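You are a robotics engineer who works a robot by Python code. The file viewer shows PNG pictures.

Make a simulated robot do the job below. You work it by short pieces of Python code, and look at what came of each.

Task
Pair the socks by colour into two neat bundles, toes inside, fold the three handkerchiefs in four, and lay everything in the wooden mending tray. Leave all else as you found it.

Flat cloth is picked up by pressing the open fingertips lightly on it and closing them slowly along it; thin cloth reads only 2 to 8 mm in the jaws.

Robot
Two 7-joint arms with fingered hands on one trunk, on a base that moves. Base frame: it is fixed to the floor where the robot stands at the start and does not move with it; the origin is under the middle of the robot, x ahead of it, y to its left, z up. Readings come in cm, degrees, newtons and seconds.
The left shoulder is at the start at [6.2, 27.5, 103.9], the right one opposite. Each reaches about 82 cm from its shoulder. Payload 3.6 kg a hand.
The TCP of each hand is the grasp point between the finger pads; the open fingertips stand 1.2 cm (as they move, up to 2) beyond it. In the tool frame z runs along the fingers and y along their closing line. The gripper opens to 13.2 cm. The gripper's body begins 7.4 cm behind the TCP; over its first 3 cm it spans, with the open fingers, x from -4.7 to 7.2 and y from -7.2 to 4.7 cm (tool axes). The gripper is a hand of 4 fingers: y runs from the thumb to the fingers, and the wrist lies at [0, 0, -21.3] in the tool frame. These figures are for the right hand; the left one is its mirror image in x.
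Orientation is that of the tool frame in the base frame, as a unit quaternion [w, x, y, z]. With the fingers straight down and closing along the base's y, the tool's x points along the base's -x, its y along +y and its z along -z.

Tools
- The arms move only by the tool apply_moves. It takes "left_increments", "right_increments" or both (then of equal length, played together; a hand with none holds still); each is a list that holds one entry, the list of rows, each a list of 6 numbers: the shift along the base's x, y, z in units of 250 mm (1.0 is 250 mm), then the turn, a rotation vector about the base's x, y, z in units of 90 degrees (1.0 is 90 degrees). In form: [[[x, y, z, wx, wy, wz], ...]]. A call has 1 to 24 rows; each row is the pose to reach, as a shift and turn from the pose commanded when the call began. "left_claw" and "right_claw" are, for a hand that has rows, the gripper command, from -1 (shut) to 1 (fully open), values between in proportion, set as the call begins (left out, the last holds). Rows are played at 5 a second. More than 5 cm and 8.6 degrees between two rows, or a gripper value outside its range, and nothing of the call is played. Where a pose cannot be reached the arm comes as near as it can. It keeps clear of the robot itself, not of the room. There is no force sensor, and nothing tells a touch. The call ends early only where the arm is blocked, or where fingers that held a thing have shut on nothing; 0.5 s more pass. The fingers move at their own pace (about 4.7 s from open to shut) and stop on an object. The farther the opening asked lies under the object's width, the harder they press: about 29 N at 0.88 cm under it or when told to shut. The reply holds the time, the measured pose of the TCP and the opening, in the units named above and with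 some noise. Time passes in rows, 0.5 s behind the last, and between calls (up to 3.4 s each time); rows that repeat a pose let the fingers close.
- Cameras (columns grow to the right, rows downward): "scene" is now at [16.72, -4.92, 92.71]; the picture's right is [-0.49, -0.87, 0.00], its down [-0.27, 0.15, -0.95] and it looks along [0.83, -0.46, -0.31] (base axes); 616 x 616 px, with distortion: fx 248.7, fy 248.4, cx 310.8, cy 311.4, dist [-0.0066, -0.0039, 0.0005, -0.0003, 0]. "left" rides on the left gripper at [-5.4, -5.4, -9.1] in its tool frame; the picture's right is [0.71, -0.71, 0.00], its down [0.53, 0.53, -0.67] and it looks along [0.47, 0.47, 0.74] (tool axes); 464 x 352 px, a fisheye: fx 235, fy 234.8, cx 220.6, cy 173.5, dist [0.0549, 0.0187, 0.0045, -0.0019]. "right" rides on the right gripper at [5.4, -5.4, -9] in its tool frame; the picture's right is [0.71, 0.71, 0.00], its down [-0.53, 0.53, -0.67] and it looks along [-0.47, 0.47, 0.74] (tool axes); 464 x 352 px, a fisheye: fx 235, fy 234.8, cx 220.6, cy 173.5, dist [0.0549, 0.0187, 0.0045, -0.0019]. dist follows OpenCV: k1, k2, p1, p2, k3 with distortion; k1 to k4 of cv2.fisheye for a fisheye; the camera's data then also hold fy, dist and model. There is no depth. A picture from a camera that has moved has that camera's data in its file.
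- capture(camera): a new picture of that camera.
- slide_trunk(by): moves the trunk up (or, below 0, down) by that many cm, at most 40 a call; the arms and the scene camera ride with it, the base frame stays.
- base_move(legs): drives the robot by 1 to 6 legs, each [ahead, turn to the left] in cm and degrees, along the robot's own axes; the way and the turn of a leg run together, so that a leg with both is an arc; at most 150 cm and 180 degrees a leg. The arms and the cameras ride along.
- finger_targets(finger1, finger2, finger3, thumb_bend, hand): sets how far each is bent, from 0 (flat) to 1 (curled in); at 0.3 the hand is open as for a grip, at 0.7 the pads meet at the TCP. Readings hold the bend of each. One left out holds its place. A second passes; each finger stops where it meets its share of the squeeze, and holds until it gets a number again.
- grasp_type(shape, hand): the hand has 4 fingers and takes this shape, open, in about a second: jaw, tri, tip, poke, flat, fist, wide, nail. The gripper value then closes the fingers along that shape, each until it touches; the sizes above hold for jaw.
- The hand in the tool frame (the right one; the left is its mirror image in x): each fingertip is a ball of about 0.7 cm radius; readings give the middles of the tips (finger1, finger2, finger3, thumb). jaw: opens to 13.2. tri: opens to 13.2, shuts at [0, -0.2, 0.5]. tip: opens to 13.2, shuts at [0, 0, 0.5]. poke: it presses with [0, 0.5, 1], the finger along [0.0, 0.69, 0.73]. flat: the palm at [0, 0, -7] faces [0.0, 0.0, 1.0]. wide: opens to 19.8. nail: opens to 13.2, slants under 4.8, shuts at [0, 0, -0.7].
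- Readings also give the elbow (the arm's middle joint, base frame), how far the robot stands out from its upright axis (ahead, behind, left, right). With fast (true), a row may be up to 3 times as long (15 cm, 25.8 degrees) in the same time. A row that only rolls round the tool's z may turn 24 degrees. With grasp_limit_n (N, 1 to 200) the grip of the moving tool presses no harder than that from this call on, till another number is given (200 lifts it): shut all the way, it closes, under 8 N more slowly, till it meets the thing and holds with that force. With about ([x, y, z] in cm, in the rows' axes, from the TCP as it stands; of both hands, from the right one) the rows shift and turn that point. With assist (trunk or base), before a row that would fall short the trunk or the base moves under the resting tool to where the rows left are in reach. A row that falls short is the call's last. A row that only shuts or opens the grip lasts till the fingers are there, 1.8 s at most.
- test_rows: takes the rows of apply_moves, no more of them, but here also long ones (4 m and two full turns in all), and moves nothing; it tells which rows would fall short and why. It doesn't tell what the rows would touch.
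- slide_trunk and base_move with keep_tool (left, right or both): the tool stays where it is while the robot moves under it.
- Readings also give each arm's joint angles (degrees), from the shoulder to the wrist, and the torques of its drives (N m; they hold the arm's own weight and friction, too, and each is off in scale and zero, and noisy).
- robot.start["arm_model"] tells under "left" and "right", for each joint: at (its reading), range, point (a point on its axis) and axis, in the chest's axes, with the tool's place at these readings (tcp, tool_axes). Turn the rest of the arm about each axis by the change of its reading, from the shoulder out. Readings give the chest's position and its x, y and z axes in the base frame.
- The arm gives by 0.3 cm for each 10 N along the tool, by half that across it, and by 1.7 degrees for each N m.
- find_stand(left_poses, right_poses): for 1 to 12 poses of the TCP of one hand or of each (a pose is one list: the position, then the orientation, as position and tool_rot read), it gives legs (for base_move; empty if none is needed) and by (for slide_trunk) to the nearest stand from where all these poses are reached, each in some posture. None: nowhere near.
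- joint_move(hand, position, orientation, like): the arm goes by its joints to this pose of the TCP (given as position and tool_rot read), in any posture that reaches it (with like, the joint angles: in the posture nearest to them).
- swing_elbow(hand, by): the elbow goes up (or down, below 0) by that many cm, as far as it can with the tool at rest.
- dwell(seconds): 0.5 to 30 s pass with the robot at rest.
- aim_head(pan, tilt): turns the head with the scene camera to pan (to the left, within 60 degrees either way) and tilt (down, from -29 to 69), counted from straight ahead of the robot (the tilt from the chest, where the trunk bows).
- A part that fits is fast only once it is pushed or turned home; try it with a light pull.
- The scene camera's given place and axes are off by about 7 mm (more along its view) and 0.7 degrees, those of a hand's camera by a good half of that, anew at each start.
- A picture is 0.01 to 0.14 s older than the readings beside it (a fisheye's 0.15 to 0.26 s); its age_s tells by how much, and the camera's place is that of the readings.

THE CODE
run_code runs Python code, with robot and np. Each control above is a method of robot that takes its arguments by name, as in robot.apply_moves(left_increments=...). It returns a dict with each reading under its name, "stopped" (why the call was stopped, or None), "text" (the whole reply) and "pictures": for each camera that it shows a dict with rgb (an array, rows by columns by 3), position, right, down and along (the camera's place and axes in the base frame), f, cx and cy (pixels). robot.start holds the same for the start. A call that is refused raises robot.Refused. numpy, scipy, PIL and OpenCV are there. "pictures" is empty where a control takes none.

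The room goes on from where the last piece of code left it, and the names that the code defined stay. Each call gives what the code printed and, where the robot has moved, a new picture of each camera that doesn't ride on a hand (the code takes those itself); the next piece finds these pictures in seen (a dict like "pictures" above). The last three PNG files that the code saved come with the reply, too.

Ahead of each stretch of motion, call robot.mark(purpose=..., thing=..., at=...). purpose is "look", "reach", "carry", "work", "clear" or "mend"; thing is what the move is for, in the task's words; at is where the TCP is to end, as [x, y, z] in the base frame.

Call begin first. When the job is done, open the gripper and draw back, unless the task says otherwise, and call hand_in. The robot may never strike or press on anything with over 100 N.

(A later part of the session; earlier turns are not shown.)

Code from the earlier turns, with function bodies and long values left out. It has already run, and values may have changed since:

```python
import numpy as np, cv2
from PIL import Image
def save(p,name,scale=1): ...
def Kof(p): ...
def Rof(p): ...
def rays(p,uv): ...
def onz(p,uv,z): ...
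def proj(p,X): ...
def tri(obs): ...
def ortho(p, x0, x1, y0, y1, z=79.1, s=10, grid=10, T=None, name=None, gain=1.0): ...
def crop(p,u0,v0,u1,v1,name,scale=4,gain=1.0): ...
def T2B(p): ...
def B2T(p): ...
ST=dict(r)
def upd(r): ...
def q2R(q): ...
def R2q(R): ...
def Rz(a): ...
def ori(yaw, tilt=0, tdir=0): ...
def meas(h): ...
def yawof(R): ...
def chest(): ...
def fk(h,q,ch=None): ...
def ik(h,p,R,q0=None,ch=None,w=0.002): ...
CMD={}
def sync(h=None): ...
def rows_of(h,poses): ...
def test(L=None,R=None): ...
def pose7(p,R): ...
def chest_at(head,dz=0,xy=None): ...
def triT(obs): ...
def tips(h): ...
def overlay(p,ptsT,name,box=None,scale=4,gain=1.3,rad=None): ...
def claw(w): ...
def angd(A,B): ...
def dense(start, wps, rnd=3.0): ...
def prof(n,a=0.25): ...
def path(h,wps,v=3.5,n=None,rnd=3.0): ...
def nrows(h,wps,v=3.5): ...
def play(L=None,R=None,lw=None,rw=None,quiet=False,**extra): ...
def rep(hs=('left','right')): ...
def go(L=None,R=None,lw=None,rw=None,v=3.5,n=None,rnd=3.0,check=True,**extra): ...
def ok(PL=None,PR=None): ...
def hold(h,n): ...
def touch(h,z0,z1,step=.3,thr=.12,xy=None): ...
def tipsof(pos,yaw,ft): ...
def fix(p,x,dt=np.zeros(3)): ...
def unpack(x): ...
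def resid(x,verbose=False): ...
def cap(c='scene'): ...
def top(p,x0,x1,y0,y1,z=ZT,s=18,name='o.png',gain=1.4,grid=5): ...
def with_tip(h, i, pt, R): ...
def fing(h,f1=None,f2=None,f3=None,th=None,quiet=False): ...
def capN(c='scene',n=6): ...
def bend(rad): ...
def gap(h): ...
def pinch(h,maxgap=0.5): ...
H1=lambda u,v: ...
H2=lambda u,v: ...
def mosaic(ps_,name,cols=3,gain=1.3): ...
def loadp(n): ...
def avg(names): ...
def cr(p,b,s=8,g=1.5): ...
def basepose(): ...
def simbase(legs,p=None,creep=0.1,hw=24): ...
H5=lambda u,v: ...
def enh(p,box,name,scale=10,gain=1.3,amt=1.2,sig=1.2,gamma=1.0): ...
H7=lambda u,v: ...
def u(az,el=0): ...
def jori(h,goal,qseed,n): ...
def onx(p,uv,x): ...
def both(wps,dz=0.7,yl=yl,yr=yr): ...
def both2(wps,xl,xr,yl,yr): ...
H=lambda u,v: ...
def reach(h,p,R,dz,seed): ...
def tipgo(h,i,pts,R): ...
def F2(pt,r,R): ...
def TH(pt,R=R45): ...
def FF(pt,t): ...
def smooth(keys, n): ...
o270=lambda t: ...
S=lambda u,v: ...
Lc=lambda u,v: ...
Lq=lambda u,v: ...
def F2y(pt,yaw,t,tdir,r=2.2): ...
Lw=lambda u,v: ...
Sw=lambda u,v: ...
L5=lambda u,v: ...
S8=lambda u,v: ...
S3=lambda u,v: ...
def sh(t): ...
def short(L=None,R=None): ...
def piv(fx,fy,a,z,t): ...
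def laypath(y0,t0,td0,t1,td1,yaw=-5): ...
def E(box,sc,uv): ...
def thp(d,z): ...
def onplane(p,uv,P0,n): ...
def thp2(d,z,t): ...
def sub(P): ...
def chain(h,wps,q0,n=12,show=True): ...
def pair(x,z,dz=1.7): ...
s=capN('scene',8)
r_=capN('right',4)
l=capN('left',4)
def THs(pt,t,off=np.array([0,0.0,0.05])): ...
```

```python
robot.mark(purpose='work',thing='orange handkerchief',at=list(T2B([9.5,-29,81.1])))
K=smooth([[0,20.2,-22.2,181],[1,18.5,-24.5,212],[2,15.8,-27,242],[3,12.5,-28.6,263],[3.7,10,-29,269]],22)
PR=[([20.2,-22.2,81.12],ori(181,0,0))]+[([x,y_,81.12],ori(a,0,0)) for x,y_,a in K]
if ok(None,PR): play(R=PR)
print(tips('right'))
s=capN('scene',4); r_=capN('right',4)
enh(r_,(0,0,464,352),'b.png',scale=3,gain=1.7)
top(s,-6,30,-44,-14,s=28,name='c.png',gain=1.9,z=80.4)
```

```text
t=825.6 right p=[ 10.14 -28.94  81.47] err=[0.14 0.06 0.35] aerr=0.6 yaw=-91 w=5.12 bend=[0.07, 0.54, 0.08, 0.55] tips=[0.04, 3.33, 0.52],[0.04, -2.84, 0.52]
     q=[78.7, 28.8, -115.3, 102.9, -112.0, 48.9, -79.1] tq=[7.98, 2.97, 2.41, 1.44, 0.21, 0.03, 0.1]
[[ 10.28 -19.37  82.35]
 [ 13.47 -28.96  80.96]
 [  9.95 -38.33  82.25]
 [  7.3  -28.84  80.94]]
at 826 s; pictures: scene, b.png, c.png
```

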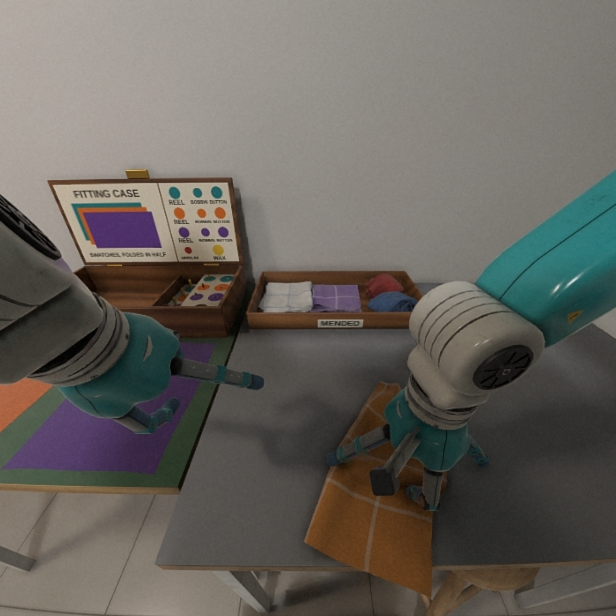

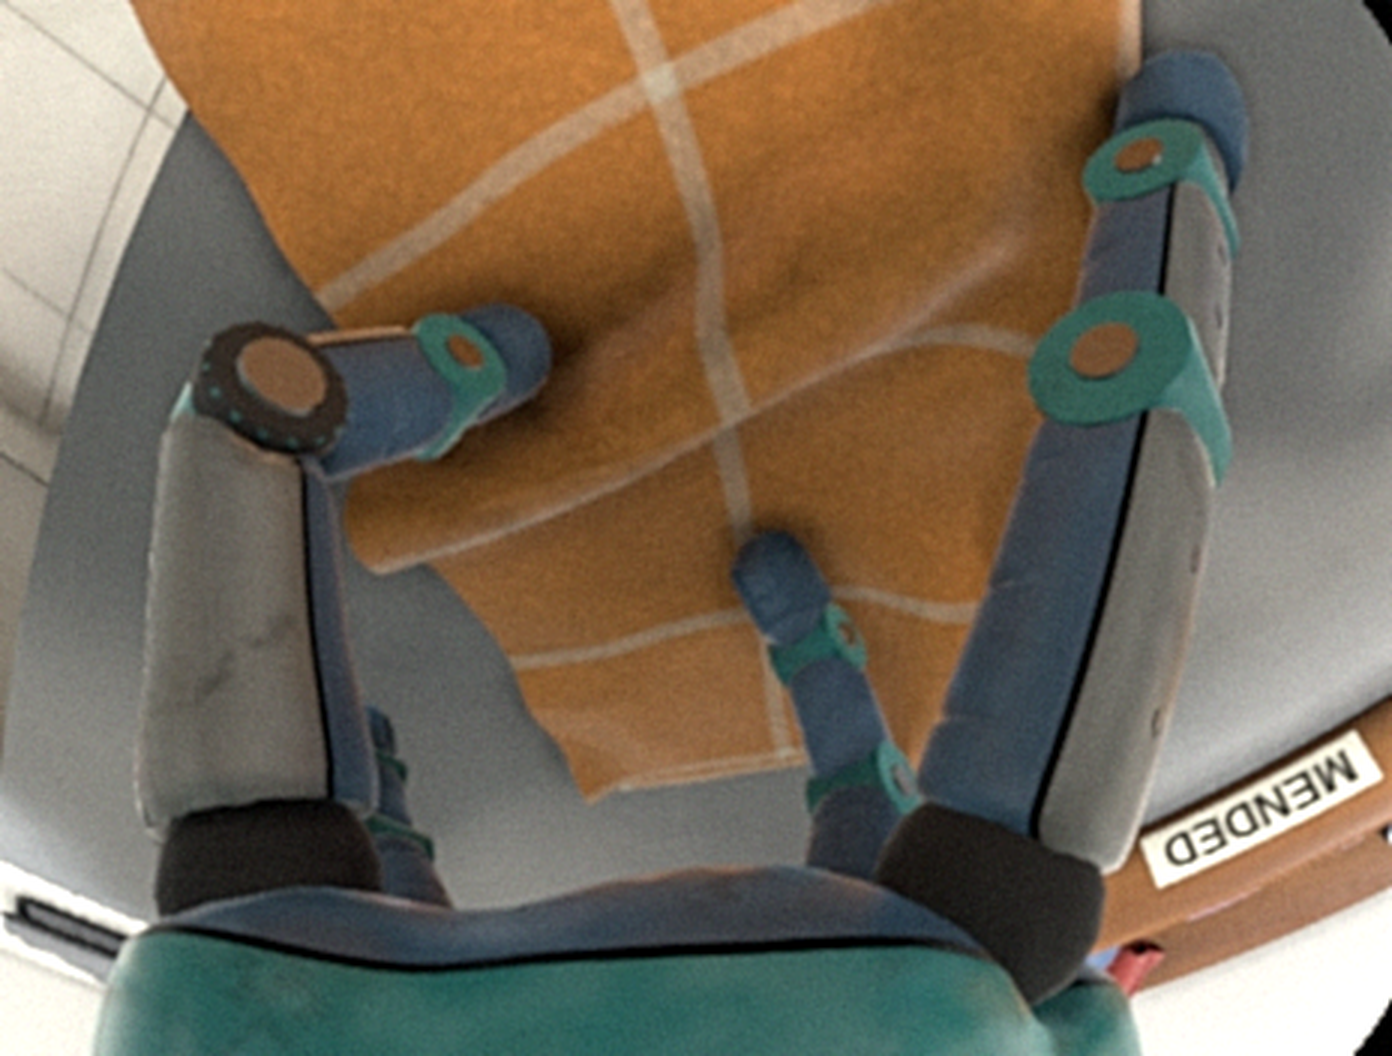

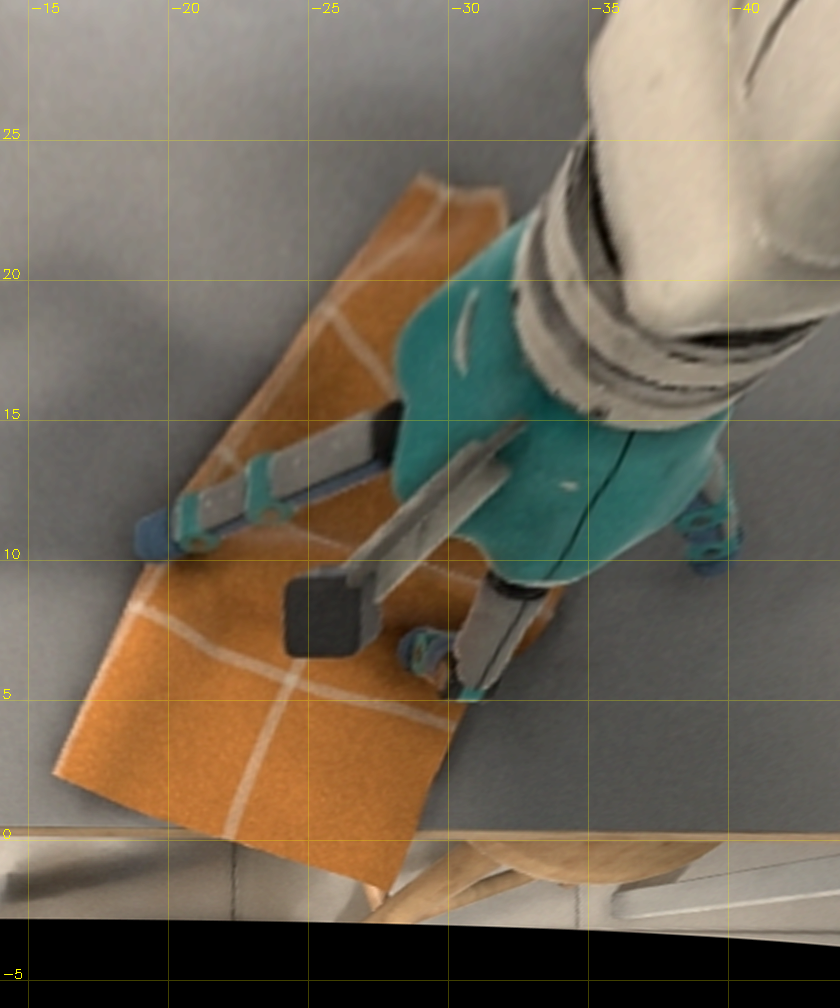

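```python
def piv2(fx,fy,a,r,z,t):
    d=np.radians(a+90); return ([fx-r*np.cos(d),fy-r*np.sin(d),z],ori(a,t,a+90))
K=smooth([[0,13.4,-29,269,3.4],[1,13.5,-28.9,280,4.2],[2,13.3,-28.8,292,4.5]],10)
PR=[piv2(x,y_,a,r,81.1,1.2) for x,y_,a,r in K]
if ok(None,PR): play(R=PR,rw=7.7)
print(tips('right'))
s=capN('scene',4); r_=capN('right',4)
enh(r_,(0,0,464,352),'b.png',scale=3,gain=1.7)
top(s,-6,30,-44,-14,s=28,name='c.png',gain=1.9,z=80.4)
```

```text
t=828.1 right p=[  9.1  -30.42  81.46] err=[-0.03  0.07  0.36] aerr=0.6 yaw=-68 w=5.2 bend=[0.12, 0.56, 0.12, 0.54] tips=[-0.01, 3.09, 0.45],[0.01, -3.23, 0.49]
     q=[81.6, 29.2, -120.5, 106.4, -115.0, 45.0, -96.8] tq=[9.45, 3.66, 2.52, 0.68, -0.06, 0.19, 0.01]
[[  5.62 -21.97  81.97]
 [ 11.97 -29.26  81.05]
 [ 12.52 -38.75  81.76]
 [  6.11 -31.62  80.93]]
at 828 s; pictures: scene, b.png, c.png
```

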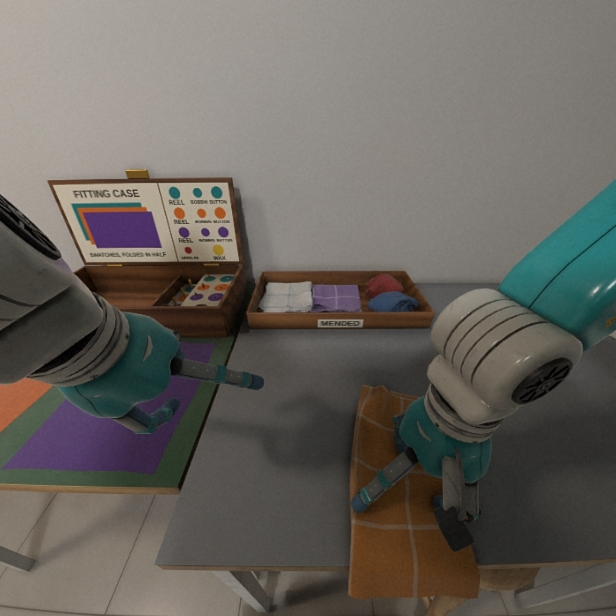

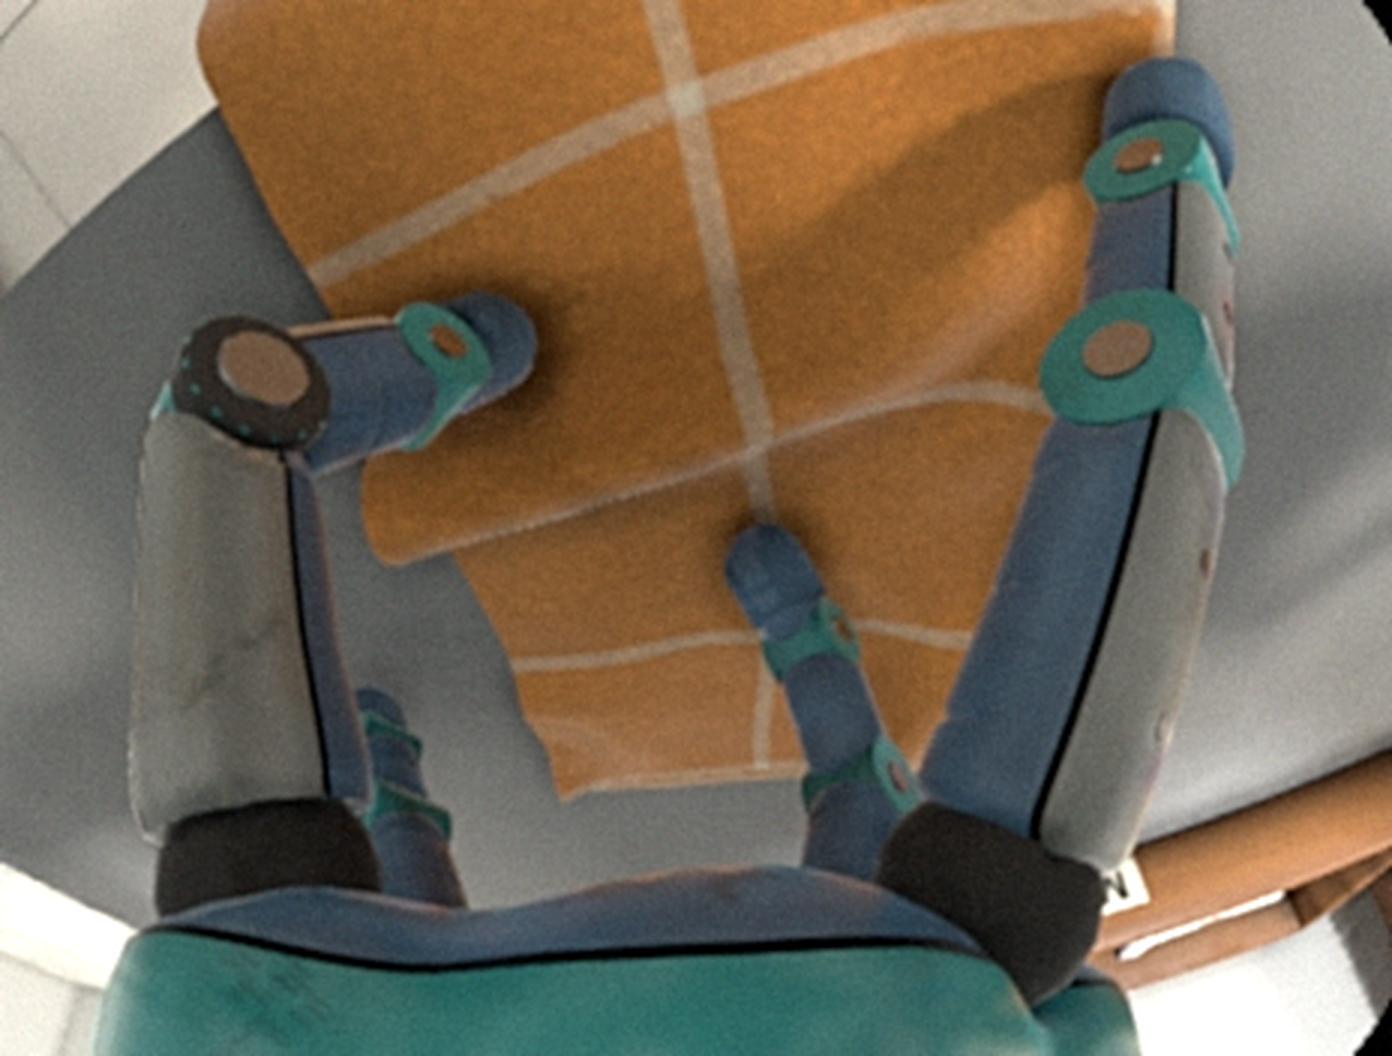

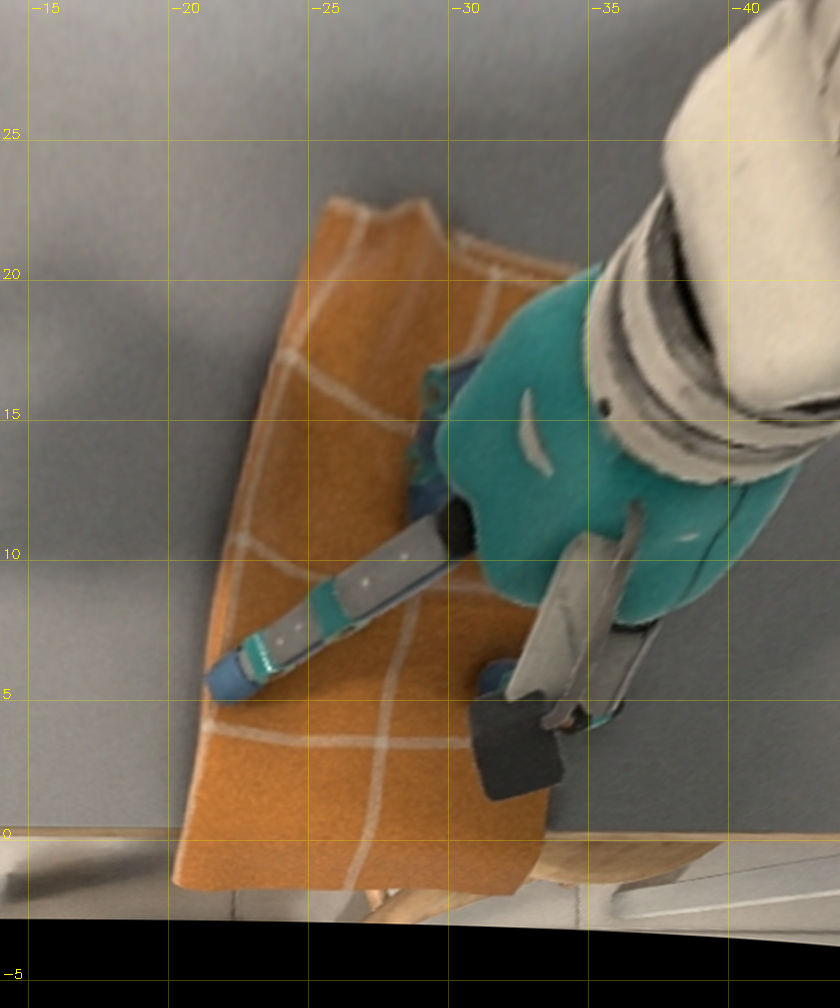

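```python
K=smooth([[0,12.0,-29.25,292,3.1],[1,12.0,-29.7,299,3.1]],4)
PR=[piv2(x,y_,a,r,81.1,1.2) for x,y_,a,r in K]
PR+=[piv2(12.0,-29.7,299,3.1,z,0.5) for z in (81.3,81.45,81.55,81.65,81.8,82.1,83,84.2)]
if ok(None,PR): play(R=PR)
print(tips('right'))
s=capN('scene',4); r_=capN('right',4)
enh(r_,(0,0,464,352),'b.png',scale=3,gain=1.7)
top(s,-6,30,-44,-14,s=28,name='c.png',gain=1.9,z=80.4)
```

```text
t=830.9 right p=[  9.25 -31.23  84.36] err=[-0.04 -0.02  0.16] aerr=0.5 yaw=-61 w=7.56 bend=[0.08, 0.47, 0.06, 0.47] tips=[-0.02, 4.48, 0.47],[-0.04, -4.49, 0.47]
     q=[86.5, 31.8, -121.3, 110.7, -111.3, 44.5, -104.8] tq=[10.28, 3.8, 3.88, 0.89, 0.1, 0.0, -0.03]
[[  4.66 -23.09  84.97]
 [ 13.17 -29.05  83.91]
 [ 13.84 -39.55  85.16]
 [  5.35 -33.46  83.87]]
at 831 s; pictures: scene, b.png, c.png
```

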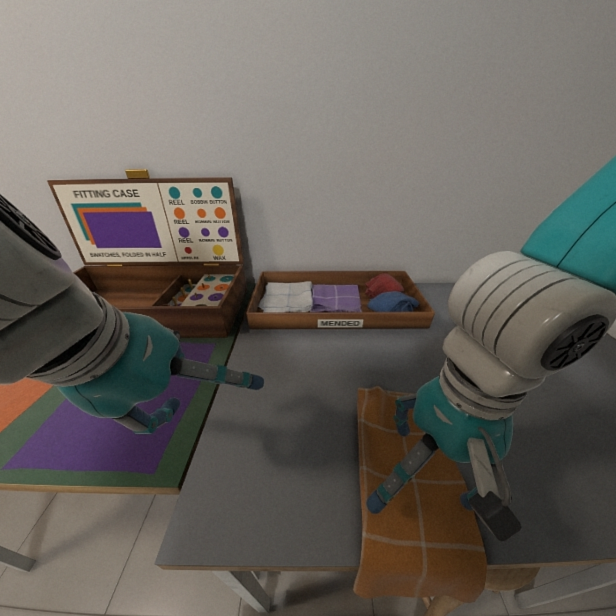

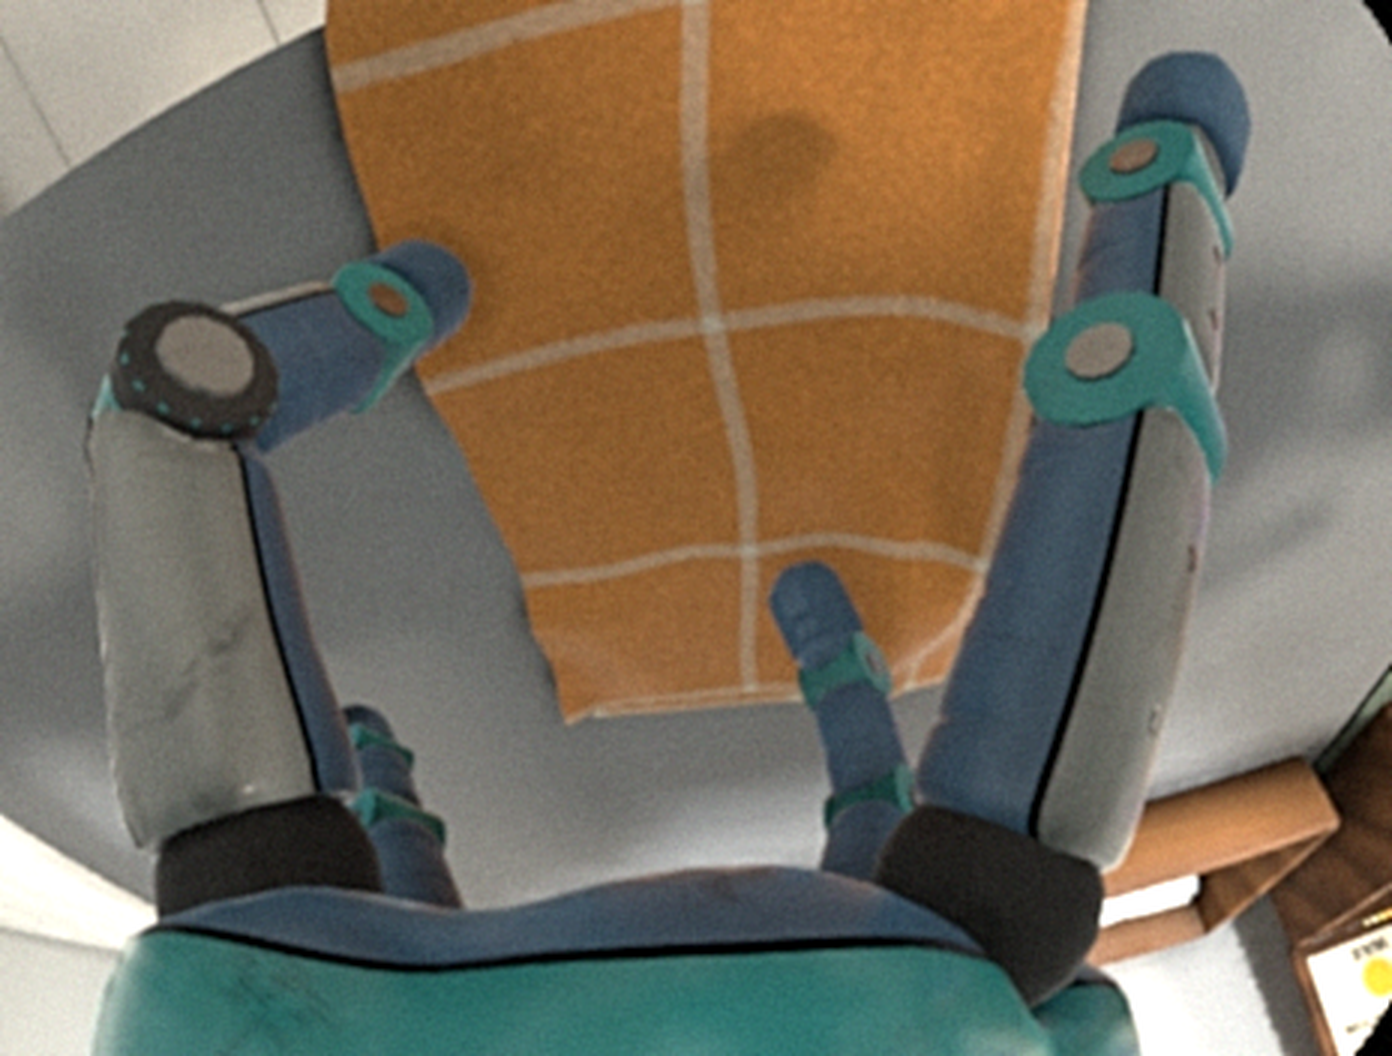

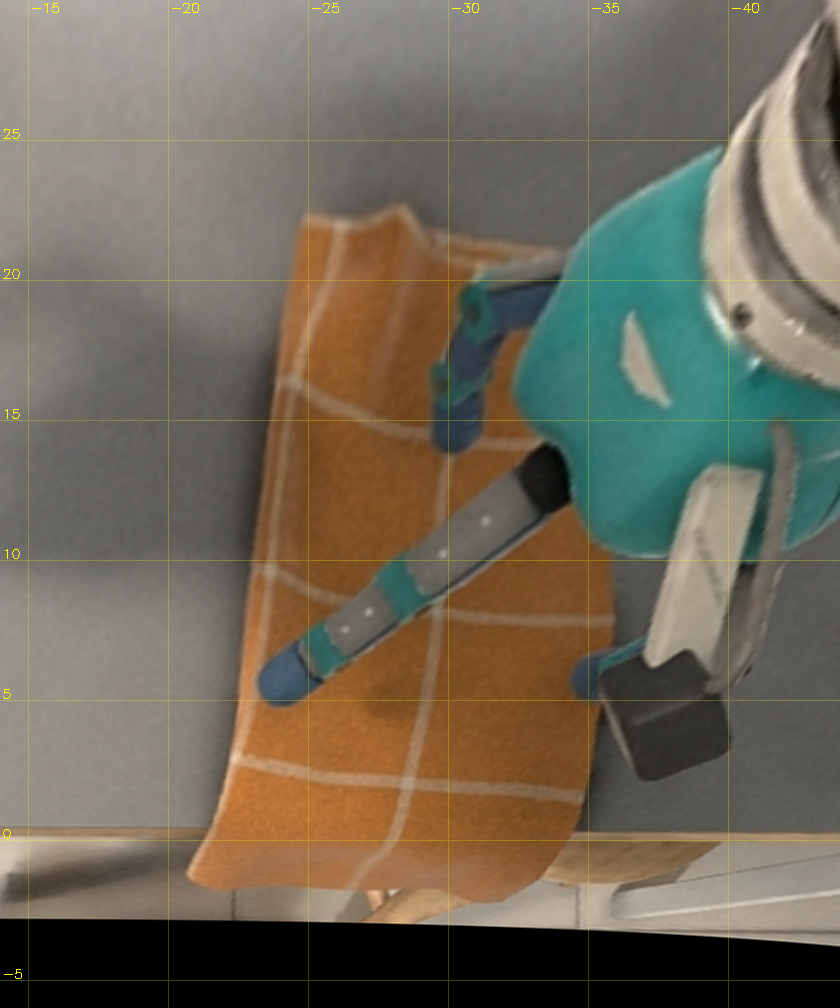

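```python
y=-28.5
W=[([3,-29.7,85],ori(283,10,0)),THs([-5.5,-29,82],24),THs([-5.8,-29,77.5],36)]
PR=path('right',W,v=2.6,rnd=1.5)
sc=[THs([x,y_,z],t) for x,y_,z,t in [(-4.8,-28.8,75.4,38),(-3.3,-28.6,74.1,39),(2,y,74,43),(1.8,y,75.3,43),(-0.7,y,76.7,43),(-2.6,y,79.6,43),(-1.2,y,81,43)]]
t=short(R=PR+sc); print(len(PR),t)
if t=='ok':
    robot.mark(purpose='reach',thing='orange handkerchief',at=list(T2B(PR[-1][0])))
    fing('right',f1=0.03,f2=0.03,f3=0.03,th=0.75)
    play(R=PR)
    print(tips('right'),ST['right_fingertips'])
    s=capN('scene',4); r_=capN('right',6)
    enh(r_,(0,0,464,352),'b.png',scale=3,gain=1.9)
    enh(s,(320,480,530,616),'a.png',scale=6,gain=2.2)
```

```text
14 ok
right [0.14, 0.37, 0.06, 0.59] [[8.86, 0.04, -0.14], [-0.08, 6.25, 0.3], [-9.5, -0.07, -0.85], [0.08, -3.12, 0.8]]
t=835.5 right p=[ -5.81 -29.01  77.72] err=[ 0.01 -0.01  0.18] aerr=0.2 yaw=-90 w=7.16 bend=[0.15, 0.12, 0.06, 0.75] tips=[-0.01, 9.12, -0.67],[0.01, 0.08, 0.07]
     q=[60.7, 0.0, -138.9, 116.5, -163.7, 100.0, -19.3] tq=[5.31, -0.37, 2.72, 3.06, -0.01, 0.48, -0.04]
[[ -5.88 -20.32  77.83]
 [  1.17 -29.01  83.62]
 [ -6.34 -38.52  78.35]
 [ -5.71 -29.    77.71]] [[8.69, 0.03, -0.1], [-0.01, 9.12, -0.67], [-9.5, -0.07, -0.85], [0.01, 0.08, 0.07]]
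at 835 s; pictures: scene, b.png, a.png
```

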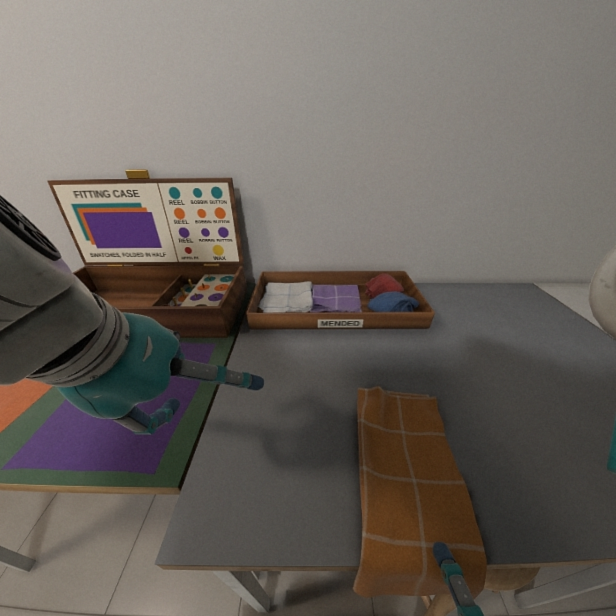

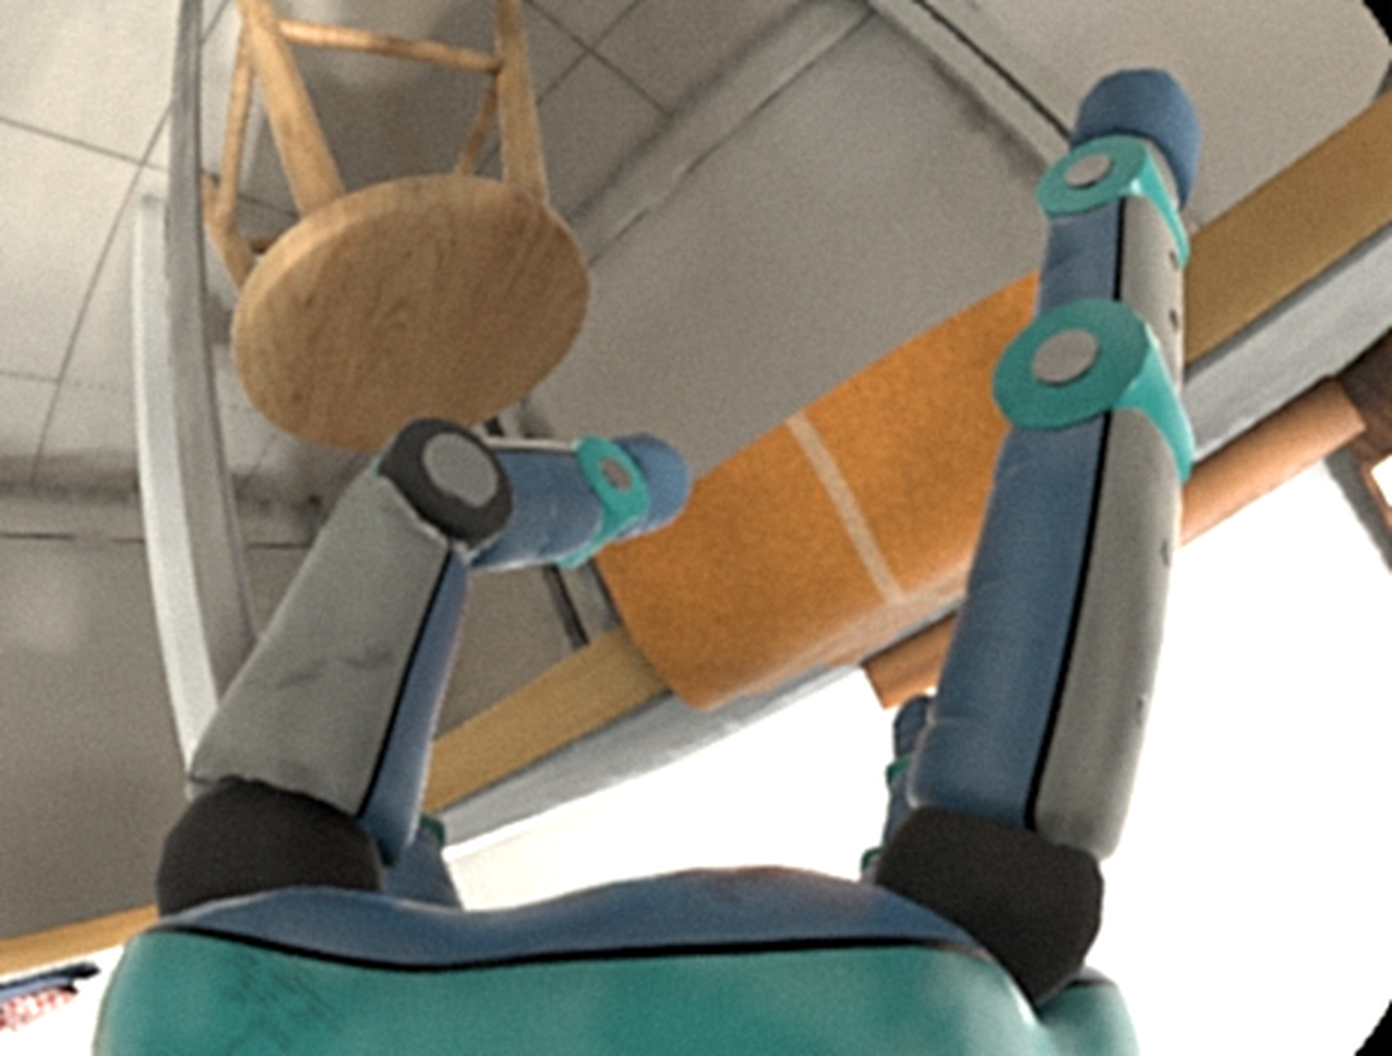

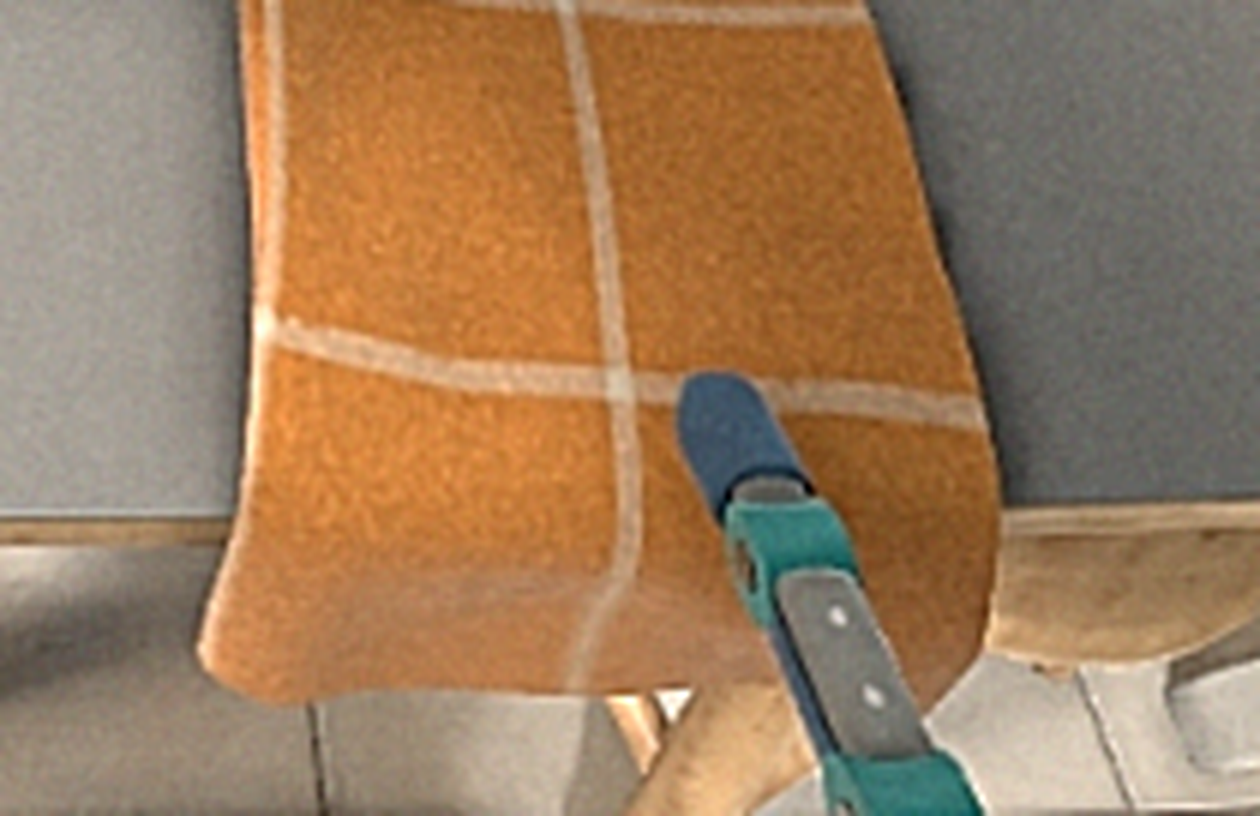

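```python
print(triT([(r_,(792/3-.5,415/3-.5)),(s,E((320,480),6,(575,690)))]))
print(triT([(r_,(905/3-.5,605/3-.5)),(s,E((320,480),6,(628,545)))]))
fing('right',f1=0.0,f2=0.0,f3=0.0)
T_=np.array(ST['right_fingertips']); R43=o270(43)
pts=[(-4.8,75.6),(-3.3,74.5),(2.0,74.3),(2.0,74.9),(1.8,75.4),(1.2,75.9),(0.3,76.3),(-0.7,76.8),(-1.5,77.5),(-2.2,78.4),(-2.6,79.7)]
for x,z in pts:
    p,R=with_tip('right',3,[x,y,z],R43); tt=T_@R.T+p
    e=np.array([0.7,0,78.1+.35])-p; yy=(e@R[:,1]); zz=e@R[:,2]
    print((x,z),'sides',np.round(tt[0],1),np.round(tt[2],1),'f2',np.round(tt[1],1),'edge off plane %.2f along %.2f'%(yy,zz))
```

```text
(array([ -1.25, -27.61,  76.5 ]), array([0.04, 0.04]))
(array([ -0.12, -27.78,  81.16]), array([0.02, 0.02]))
right [0.15, 0.04, 0.05, 0.74] [[8.68, -0.02, -0.35], [0.0, 9.71, -1.1], [-9.63, 0.02, -0.9], [-0.02, 0.09, 0.13]]
(-4.8, 75.6) sides [ -5.2 -19.8  75.9] [ -5.6 -38.1  76.3] f2 [  1.4 -28.5  83.1] edge off plane 6.06 along 1.80
(-3.3, 74.5) sides [ -3.7 -19.8  74.8] [ -4.1 -38.1  75.2] f2 [  2.9 -28.5  82. ] edge off plane 5.71 along -0.03
(2.0, 74.3) sides [  1.6 -19.8  74.6] [  1.2 -38.1  75. ] f2 [  8.2 -28.5  81.8] edge off plane 1.97 along -3.79
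(2.0, 74.9) sides [  1.6 -19.8  75.2] [  1.2 -38.1  75.6] f2 [  8.2 -28.5  82.4] edge off plane 1.56 along -3.35
(1.8, 75.4) sides [  1.4 -19.8  75.7] [  1.  -38.1  76.1] f2 [  8.  -28.5  82.9] edge off plane 1.37 along -2.85
(1.2, 75.9) sides [  0.8 -19.8  76.2] [  0.4 -38.1  76.6] f2 [  7.4 -28.5  83.4] edge off plane 1.46 along -2.08
(0.3, 76.3) sides [ -0.1 -19.8  76.6] [ -0.5 -38.1  77. ] f2 [  6.5 -28.5  83.8] edge off plane 1.85 along -1.17
(-0.7, 76.8) sides [ -1.1 -19.8  77.1] [ -1.5 -38.1  77.5] f2 [  5.5 -28.5  84.3] edge off plane 2.24 along -0.12
(-1.5, 77.5) sides [ -1.9 -19.8  77.8] [ -2.3 -38.1  78.2] f2 [  4.7 -28.5  85. ] edge off plane 2.35 along 0.94
(-2.2, 78.4) sides [ -2.6 -19.8  78.7] [ -3.  -38.1  79.1] f2 [  4.  -28.5  85.9] edge off plane 2.25 along 2.07
(-2.6, 79.7) sides [ -3.  -19.8  80. ] [ -3.4 -38.1  80.4] f2 [  3.6 -28.5  87.2] edge off plane 1.65 along 3.29
at 837 s; pictures: scene
```

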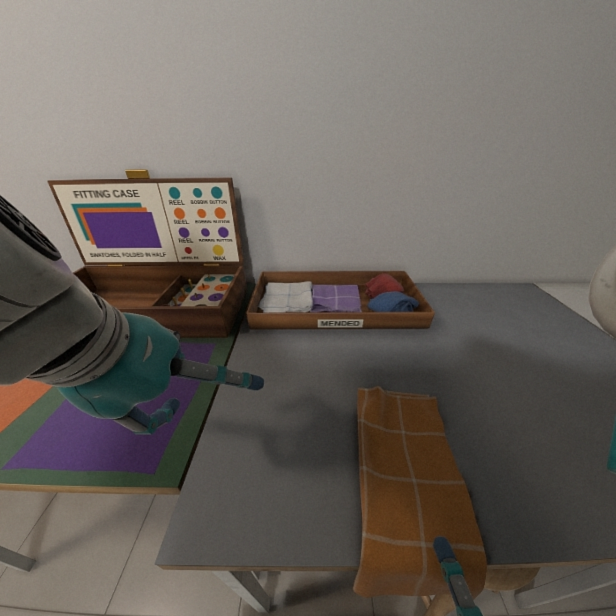

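```python
y=-28.0
tl=[37,39,43]+[43]*8
ys=[-28.7,-28.2]+[y]*9
W=[with_tip('right',3,[x,y_,z-0.15],o270(t)) for (x,z),t,y_ in zip(pts,tl,ys)]
P1=path('right',W[:3],v=1.6,rnd=1.0); P2=W[3:]
robot.mark(purpose='reach',thing='orange handkerchief',at=list(T2B(W[-1][0])))
if ok(None,P1+P2):
    play(R=P1+P2)
    print(tips('right'))
    s=capN('scene',6); r_=capN('right',6)
    enh(r_,(0,0,464,352),'b.png',scale=3,gain=1.9)
    enh(s,(320,480,530,616),'a.png',scale=6,gain=2.2)
```

```text
t=840.5 right p=[ -2.75 -28.    79.73] err=[ 0.   -0.02  0.15] aerr=0.3 yaw=-90 w=8.16 bend=[0.05, 0.05, 0.04, 0.74] tips=[0.0, 9.71, -1.1],[-0.02, 0.09, 0.13]
     q=[67.9, -6.0, -140.8, 116.0, -158.2, 102.3, -12.7] tq=[5.54, 0.21, 2.37, 2.28, -0.01, 0.5, -0.06]
[[ -3.45 -18.36  80.43]
 [  3.63 -27.99  87.13]
 [ -3.32 -37.63  80.39]
 [ -2.6  -28.02  79.7 ]]
at 841 s; pictures: scene, b.png, a.png
```

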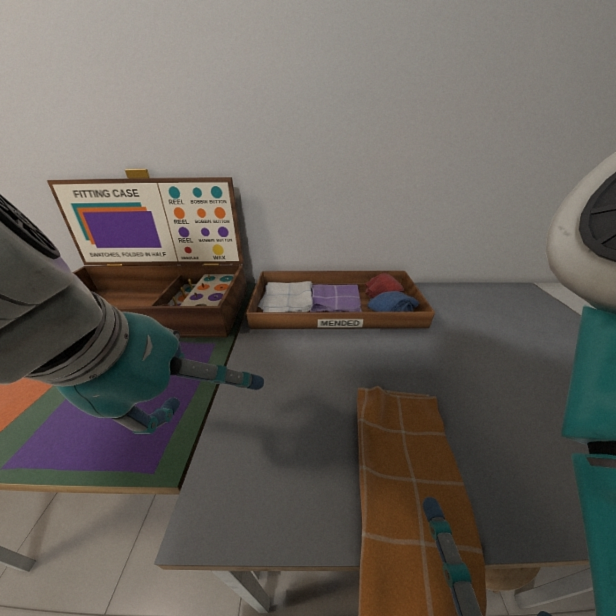

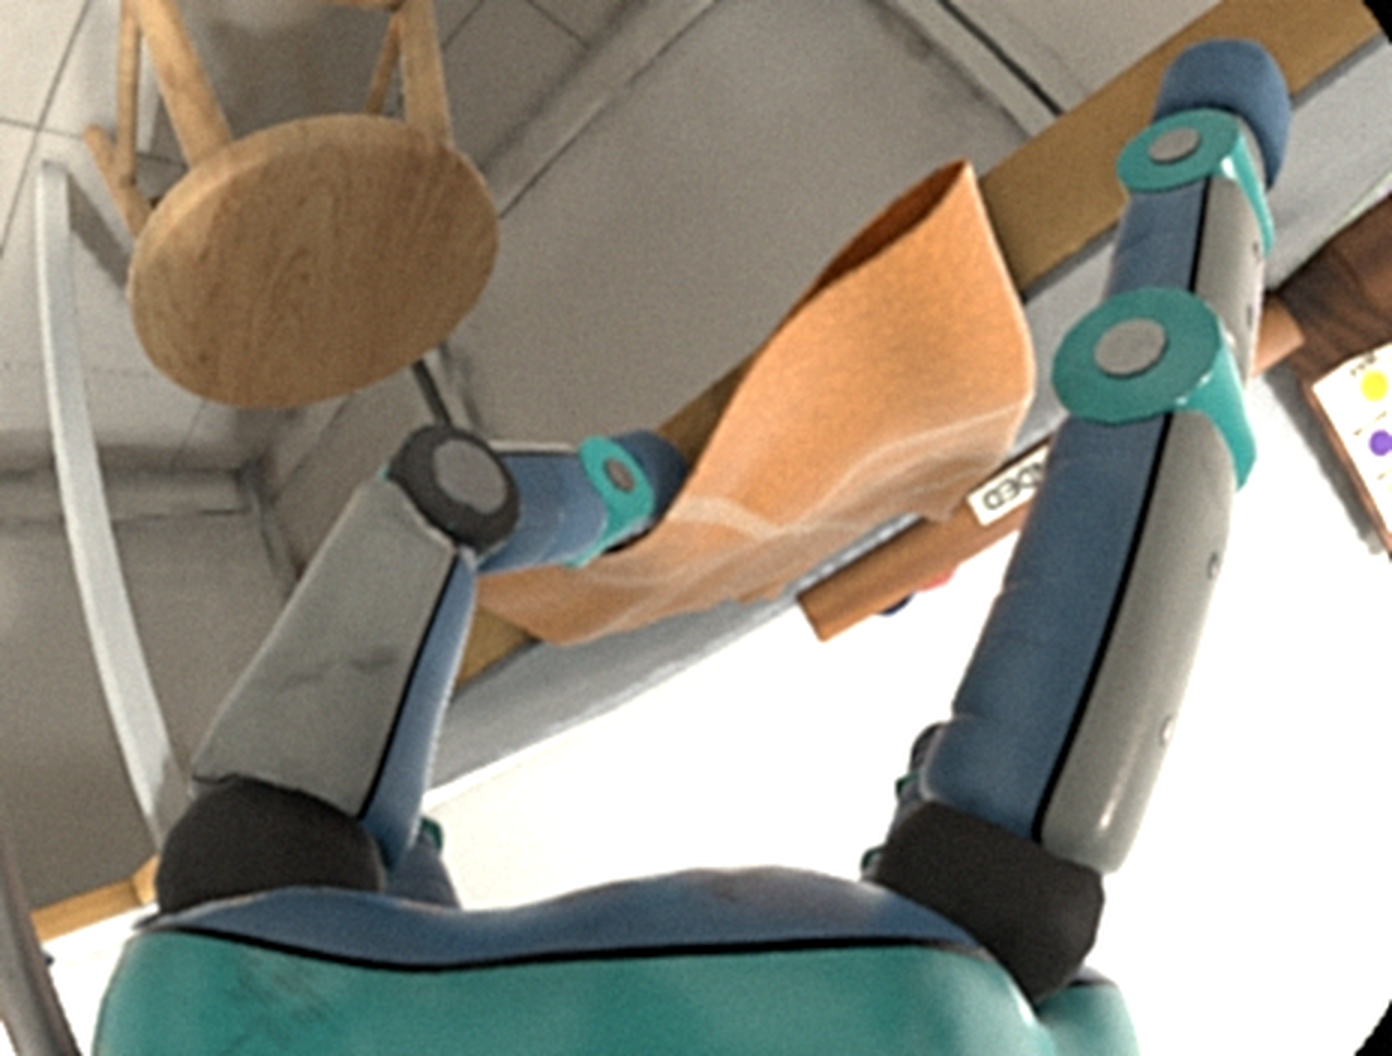

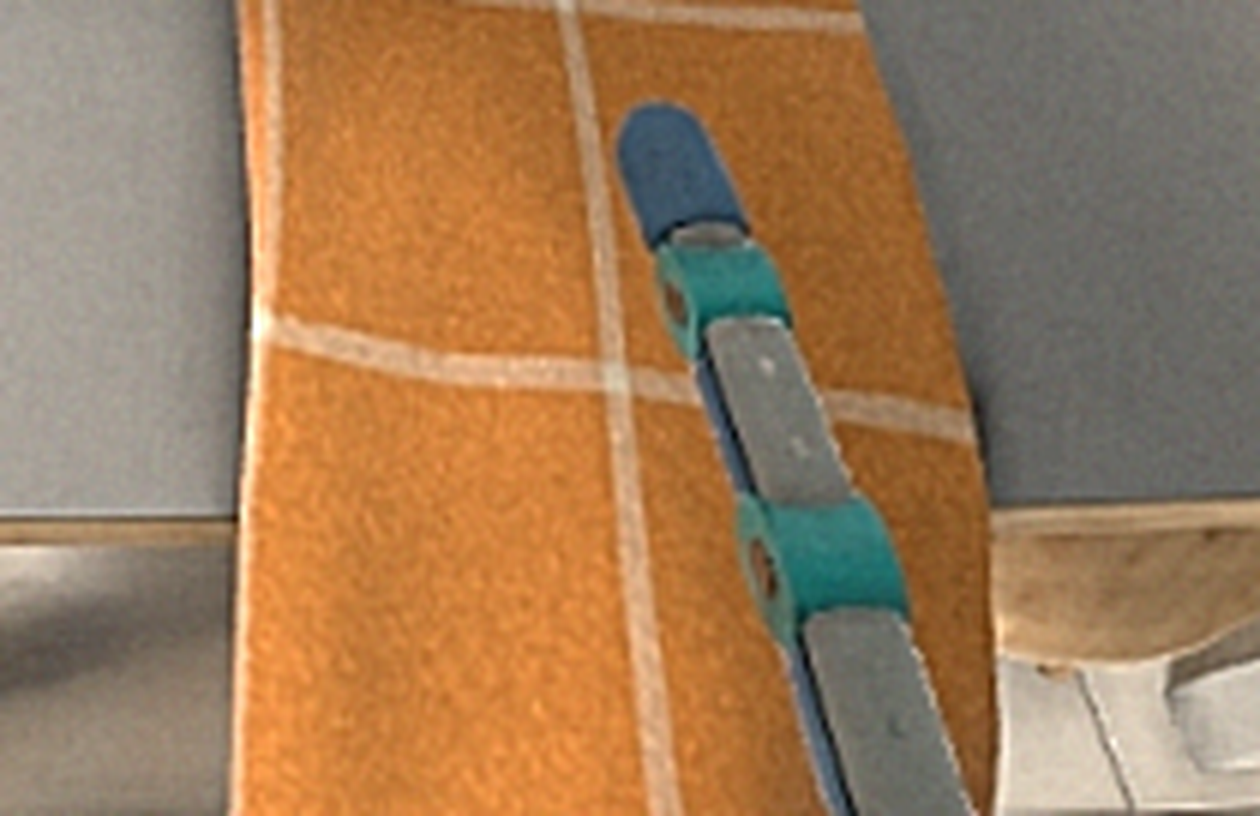

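```python
robot.mark(purpose='reach',thing='orange handkerchief',at=list(T2B([-1.2,y,81.1])))
fing('right',f2=0.70,th=0.71)
play(R=[(np.array(p),R43) for p in ([-2.2,y,79.7],[-1.6,y,79.8],[-1.2,y,80.1],[-1.1,y,80.6],[-1.15,y,81.0])]+[(np.array([-1.15,y,81.1]),R43)]*6)
r_=capN('right',4); enh(r_,(0,0,464,352),'b.png',scale=3,gain=1.9)
```

```text
right [0.04, 0.22, 0.04, 0.71] [[9.64, 0.0, -1.06], [0.07, 8.08, 0.01], [-9.68, 0.03, -1.02], [0.0, -0.49, 0.4]]
t=844.5 right p=[ -1.16 -27.96  81.25] err=[-0.01  0.04  0.15] aerr=0.3 yaw=-90 w=8.88 bend=[0.0, 0.5, 0.0, 0.71] tips=[0.01, 3.75, 0.96],[0.0, -0.49, 0.4]
     q=[71.6, -4.1, -138.8, 118.6, -157.3, 101.3, -13.3] tq=[6.48, 0.65, 2.56, 2.4, -0.04, 0.53, 0.03]
at 844 s; pictures: scene, b.png
```

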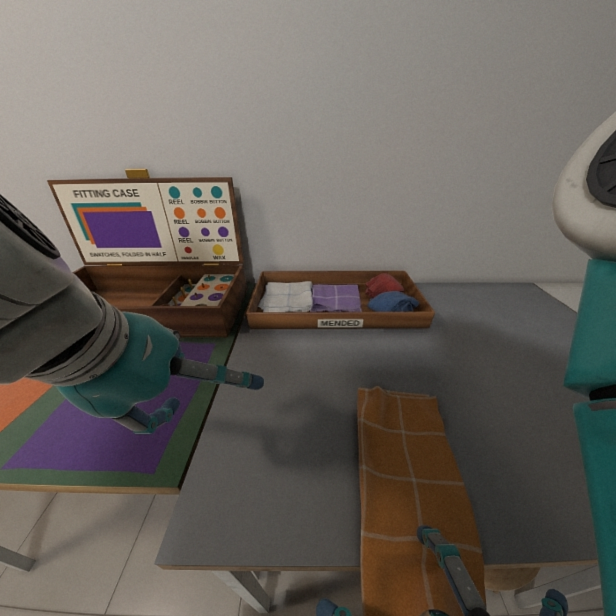

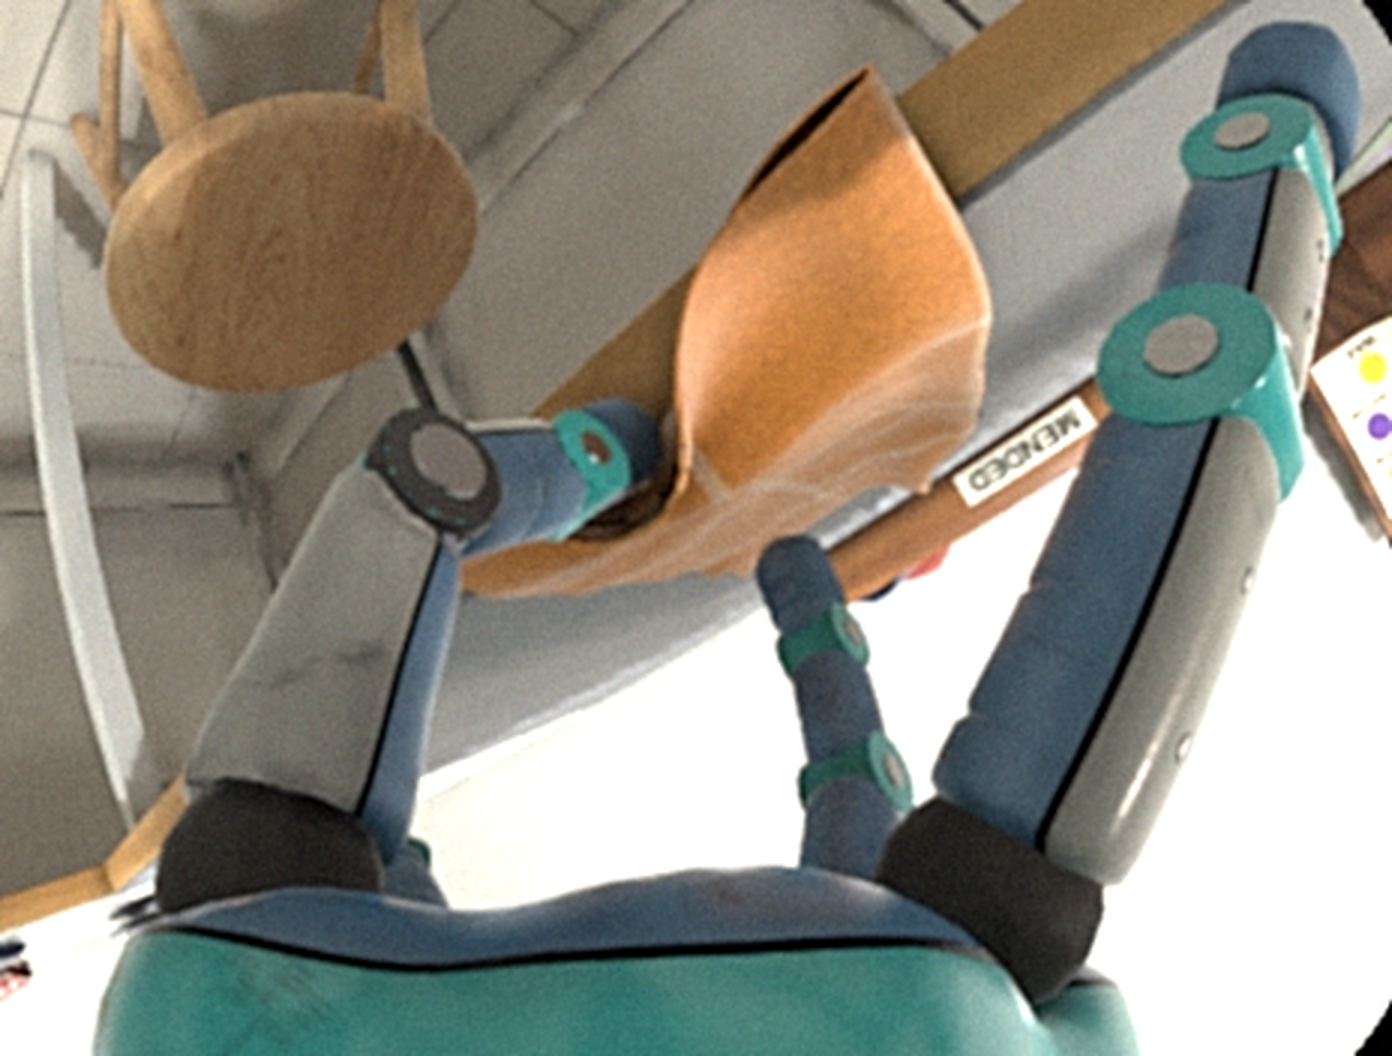

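```python
print(CMD)
print(meas('right') if True else '')
```

```text
{'left': (array([13., -1., 92.]), array([[-0.  , -0.91,  0.42],
       [-1.  ,  0.  ,  0.  ],
       [-0.  , -0.42, -0.91]])), 'right': (array([ -1.15, -28.  ,  81.1 ]), array([[ 0.  ,  0.73,  0.68],
       [ 1.  , -0.  ,  0.  ],
       [ 0.  ,  0.68, -0.73]]))}
(array([ -1.16, -27.96,  81.25]), array([[-0.  ,  0.73,  0.68],
       [ 1.  ,  0.  ,  0.  ],
       [ 0.  ,  0.68, -0.73]]))
at 844 s; pictures: none, as the robot has not moved
```

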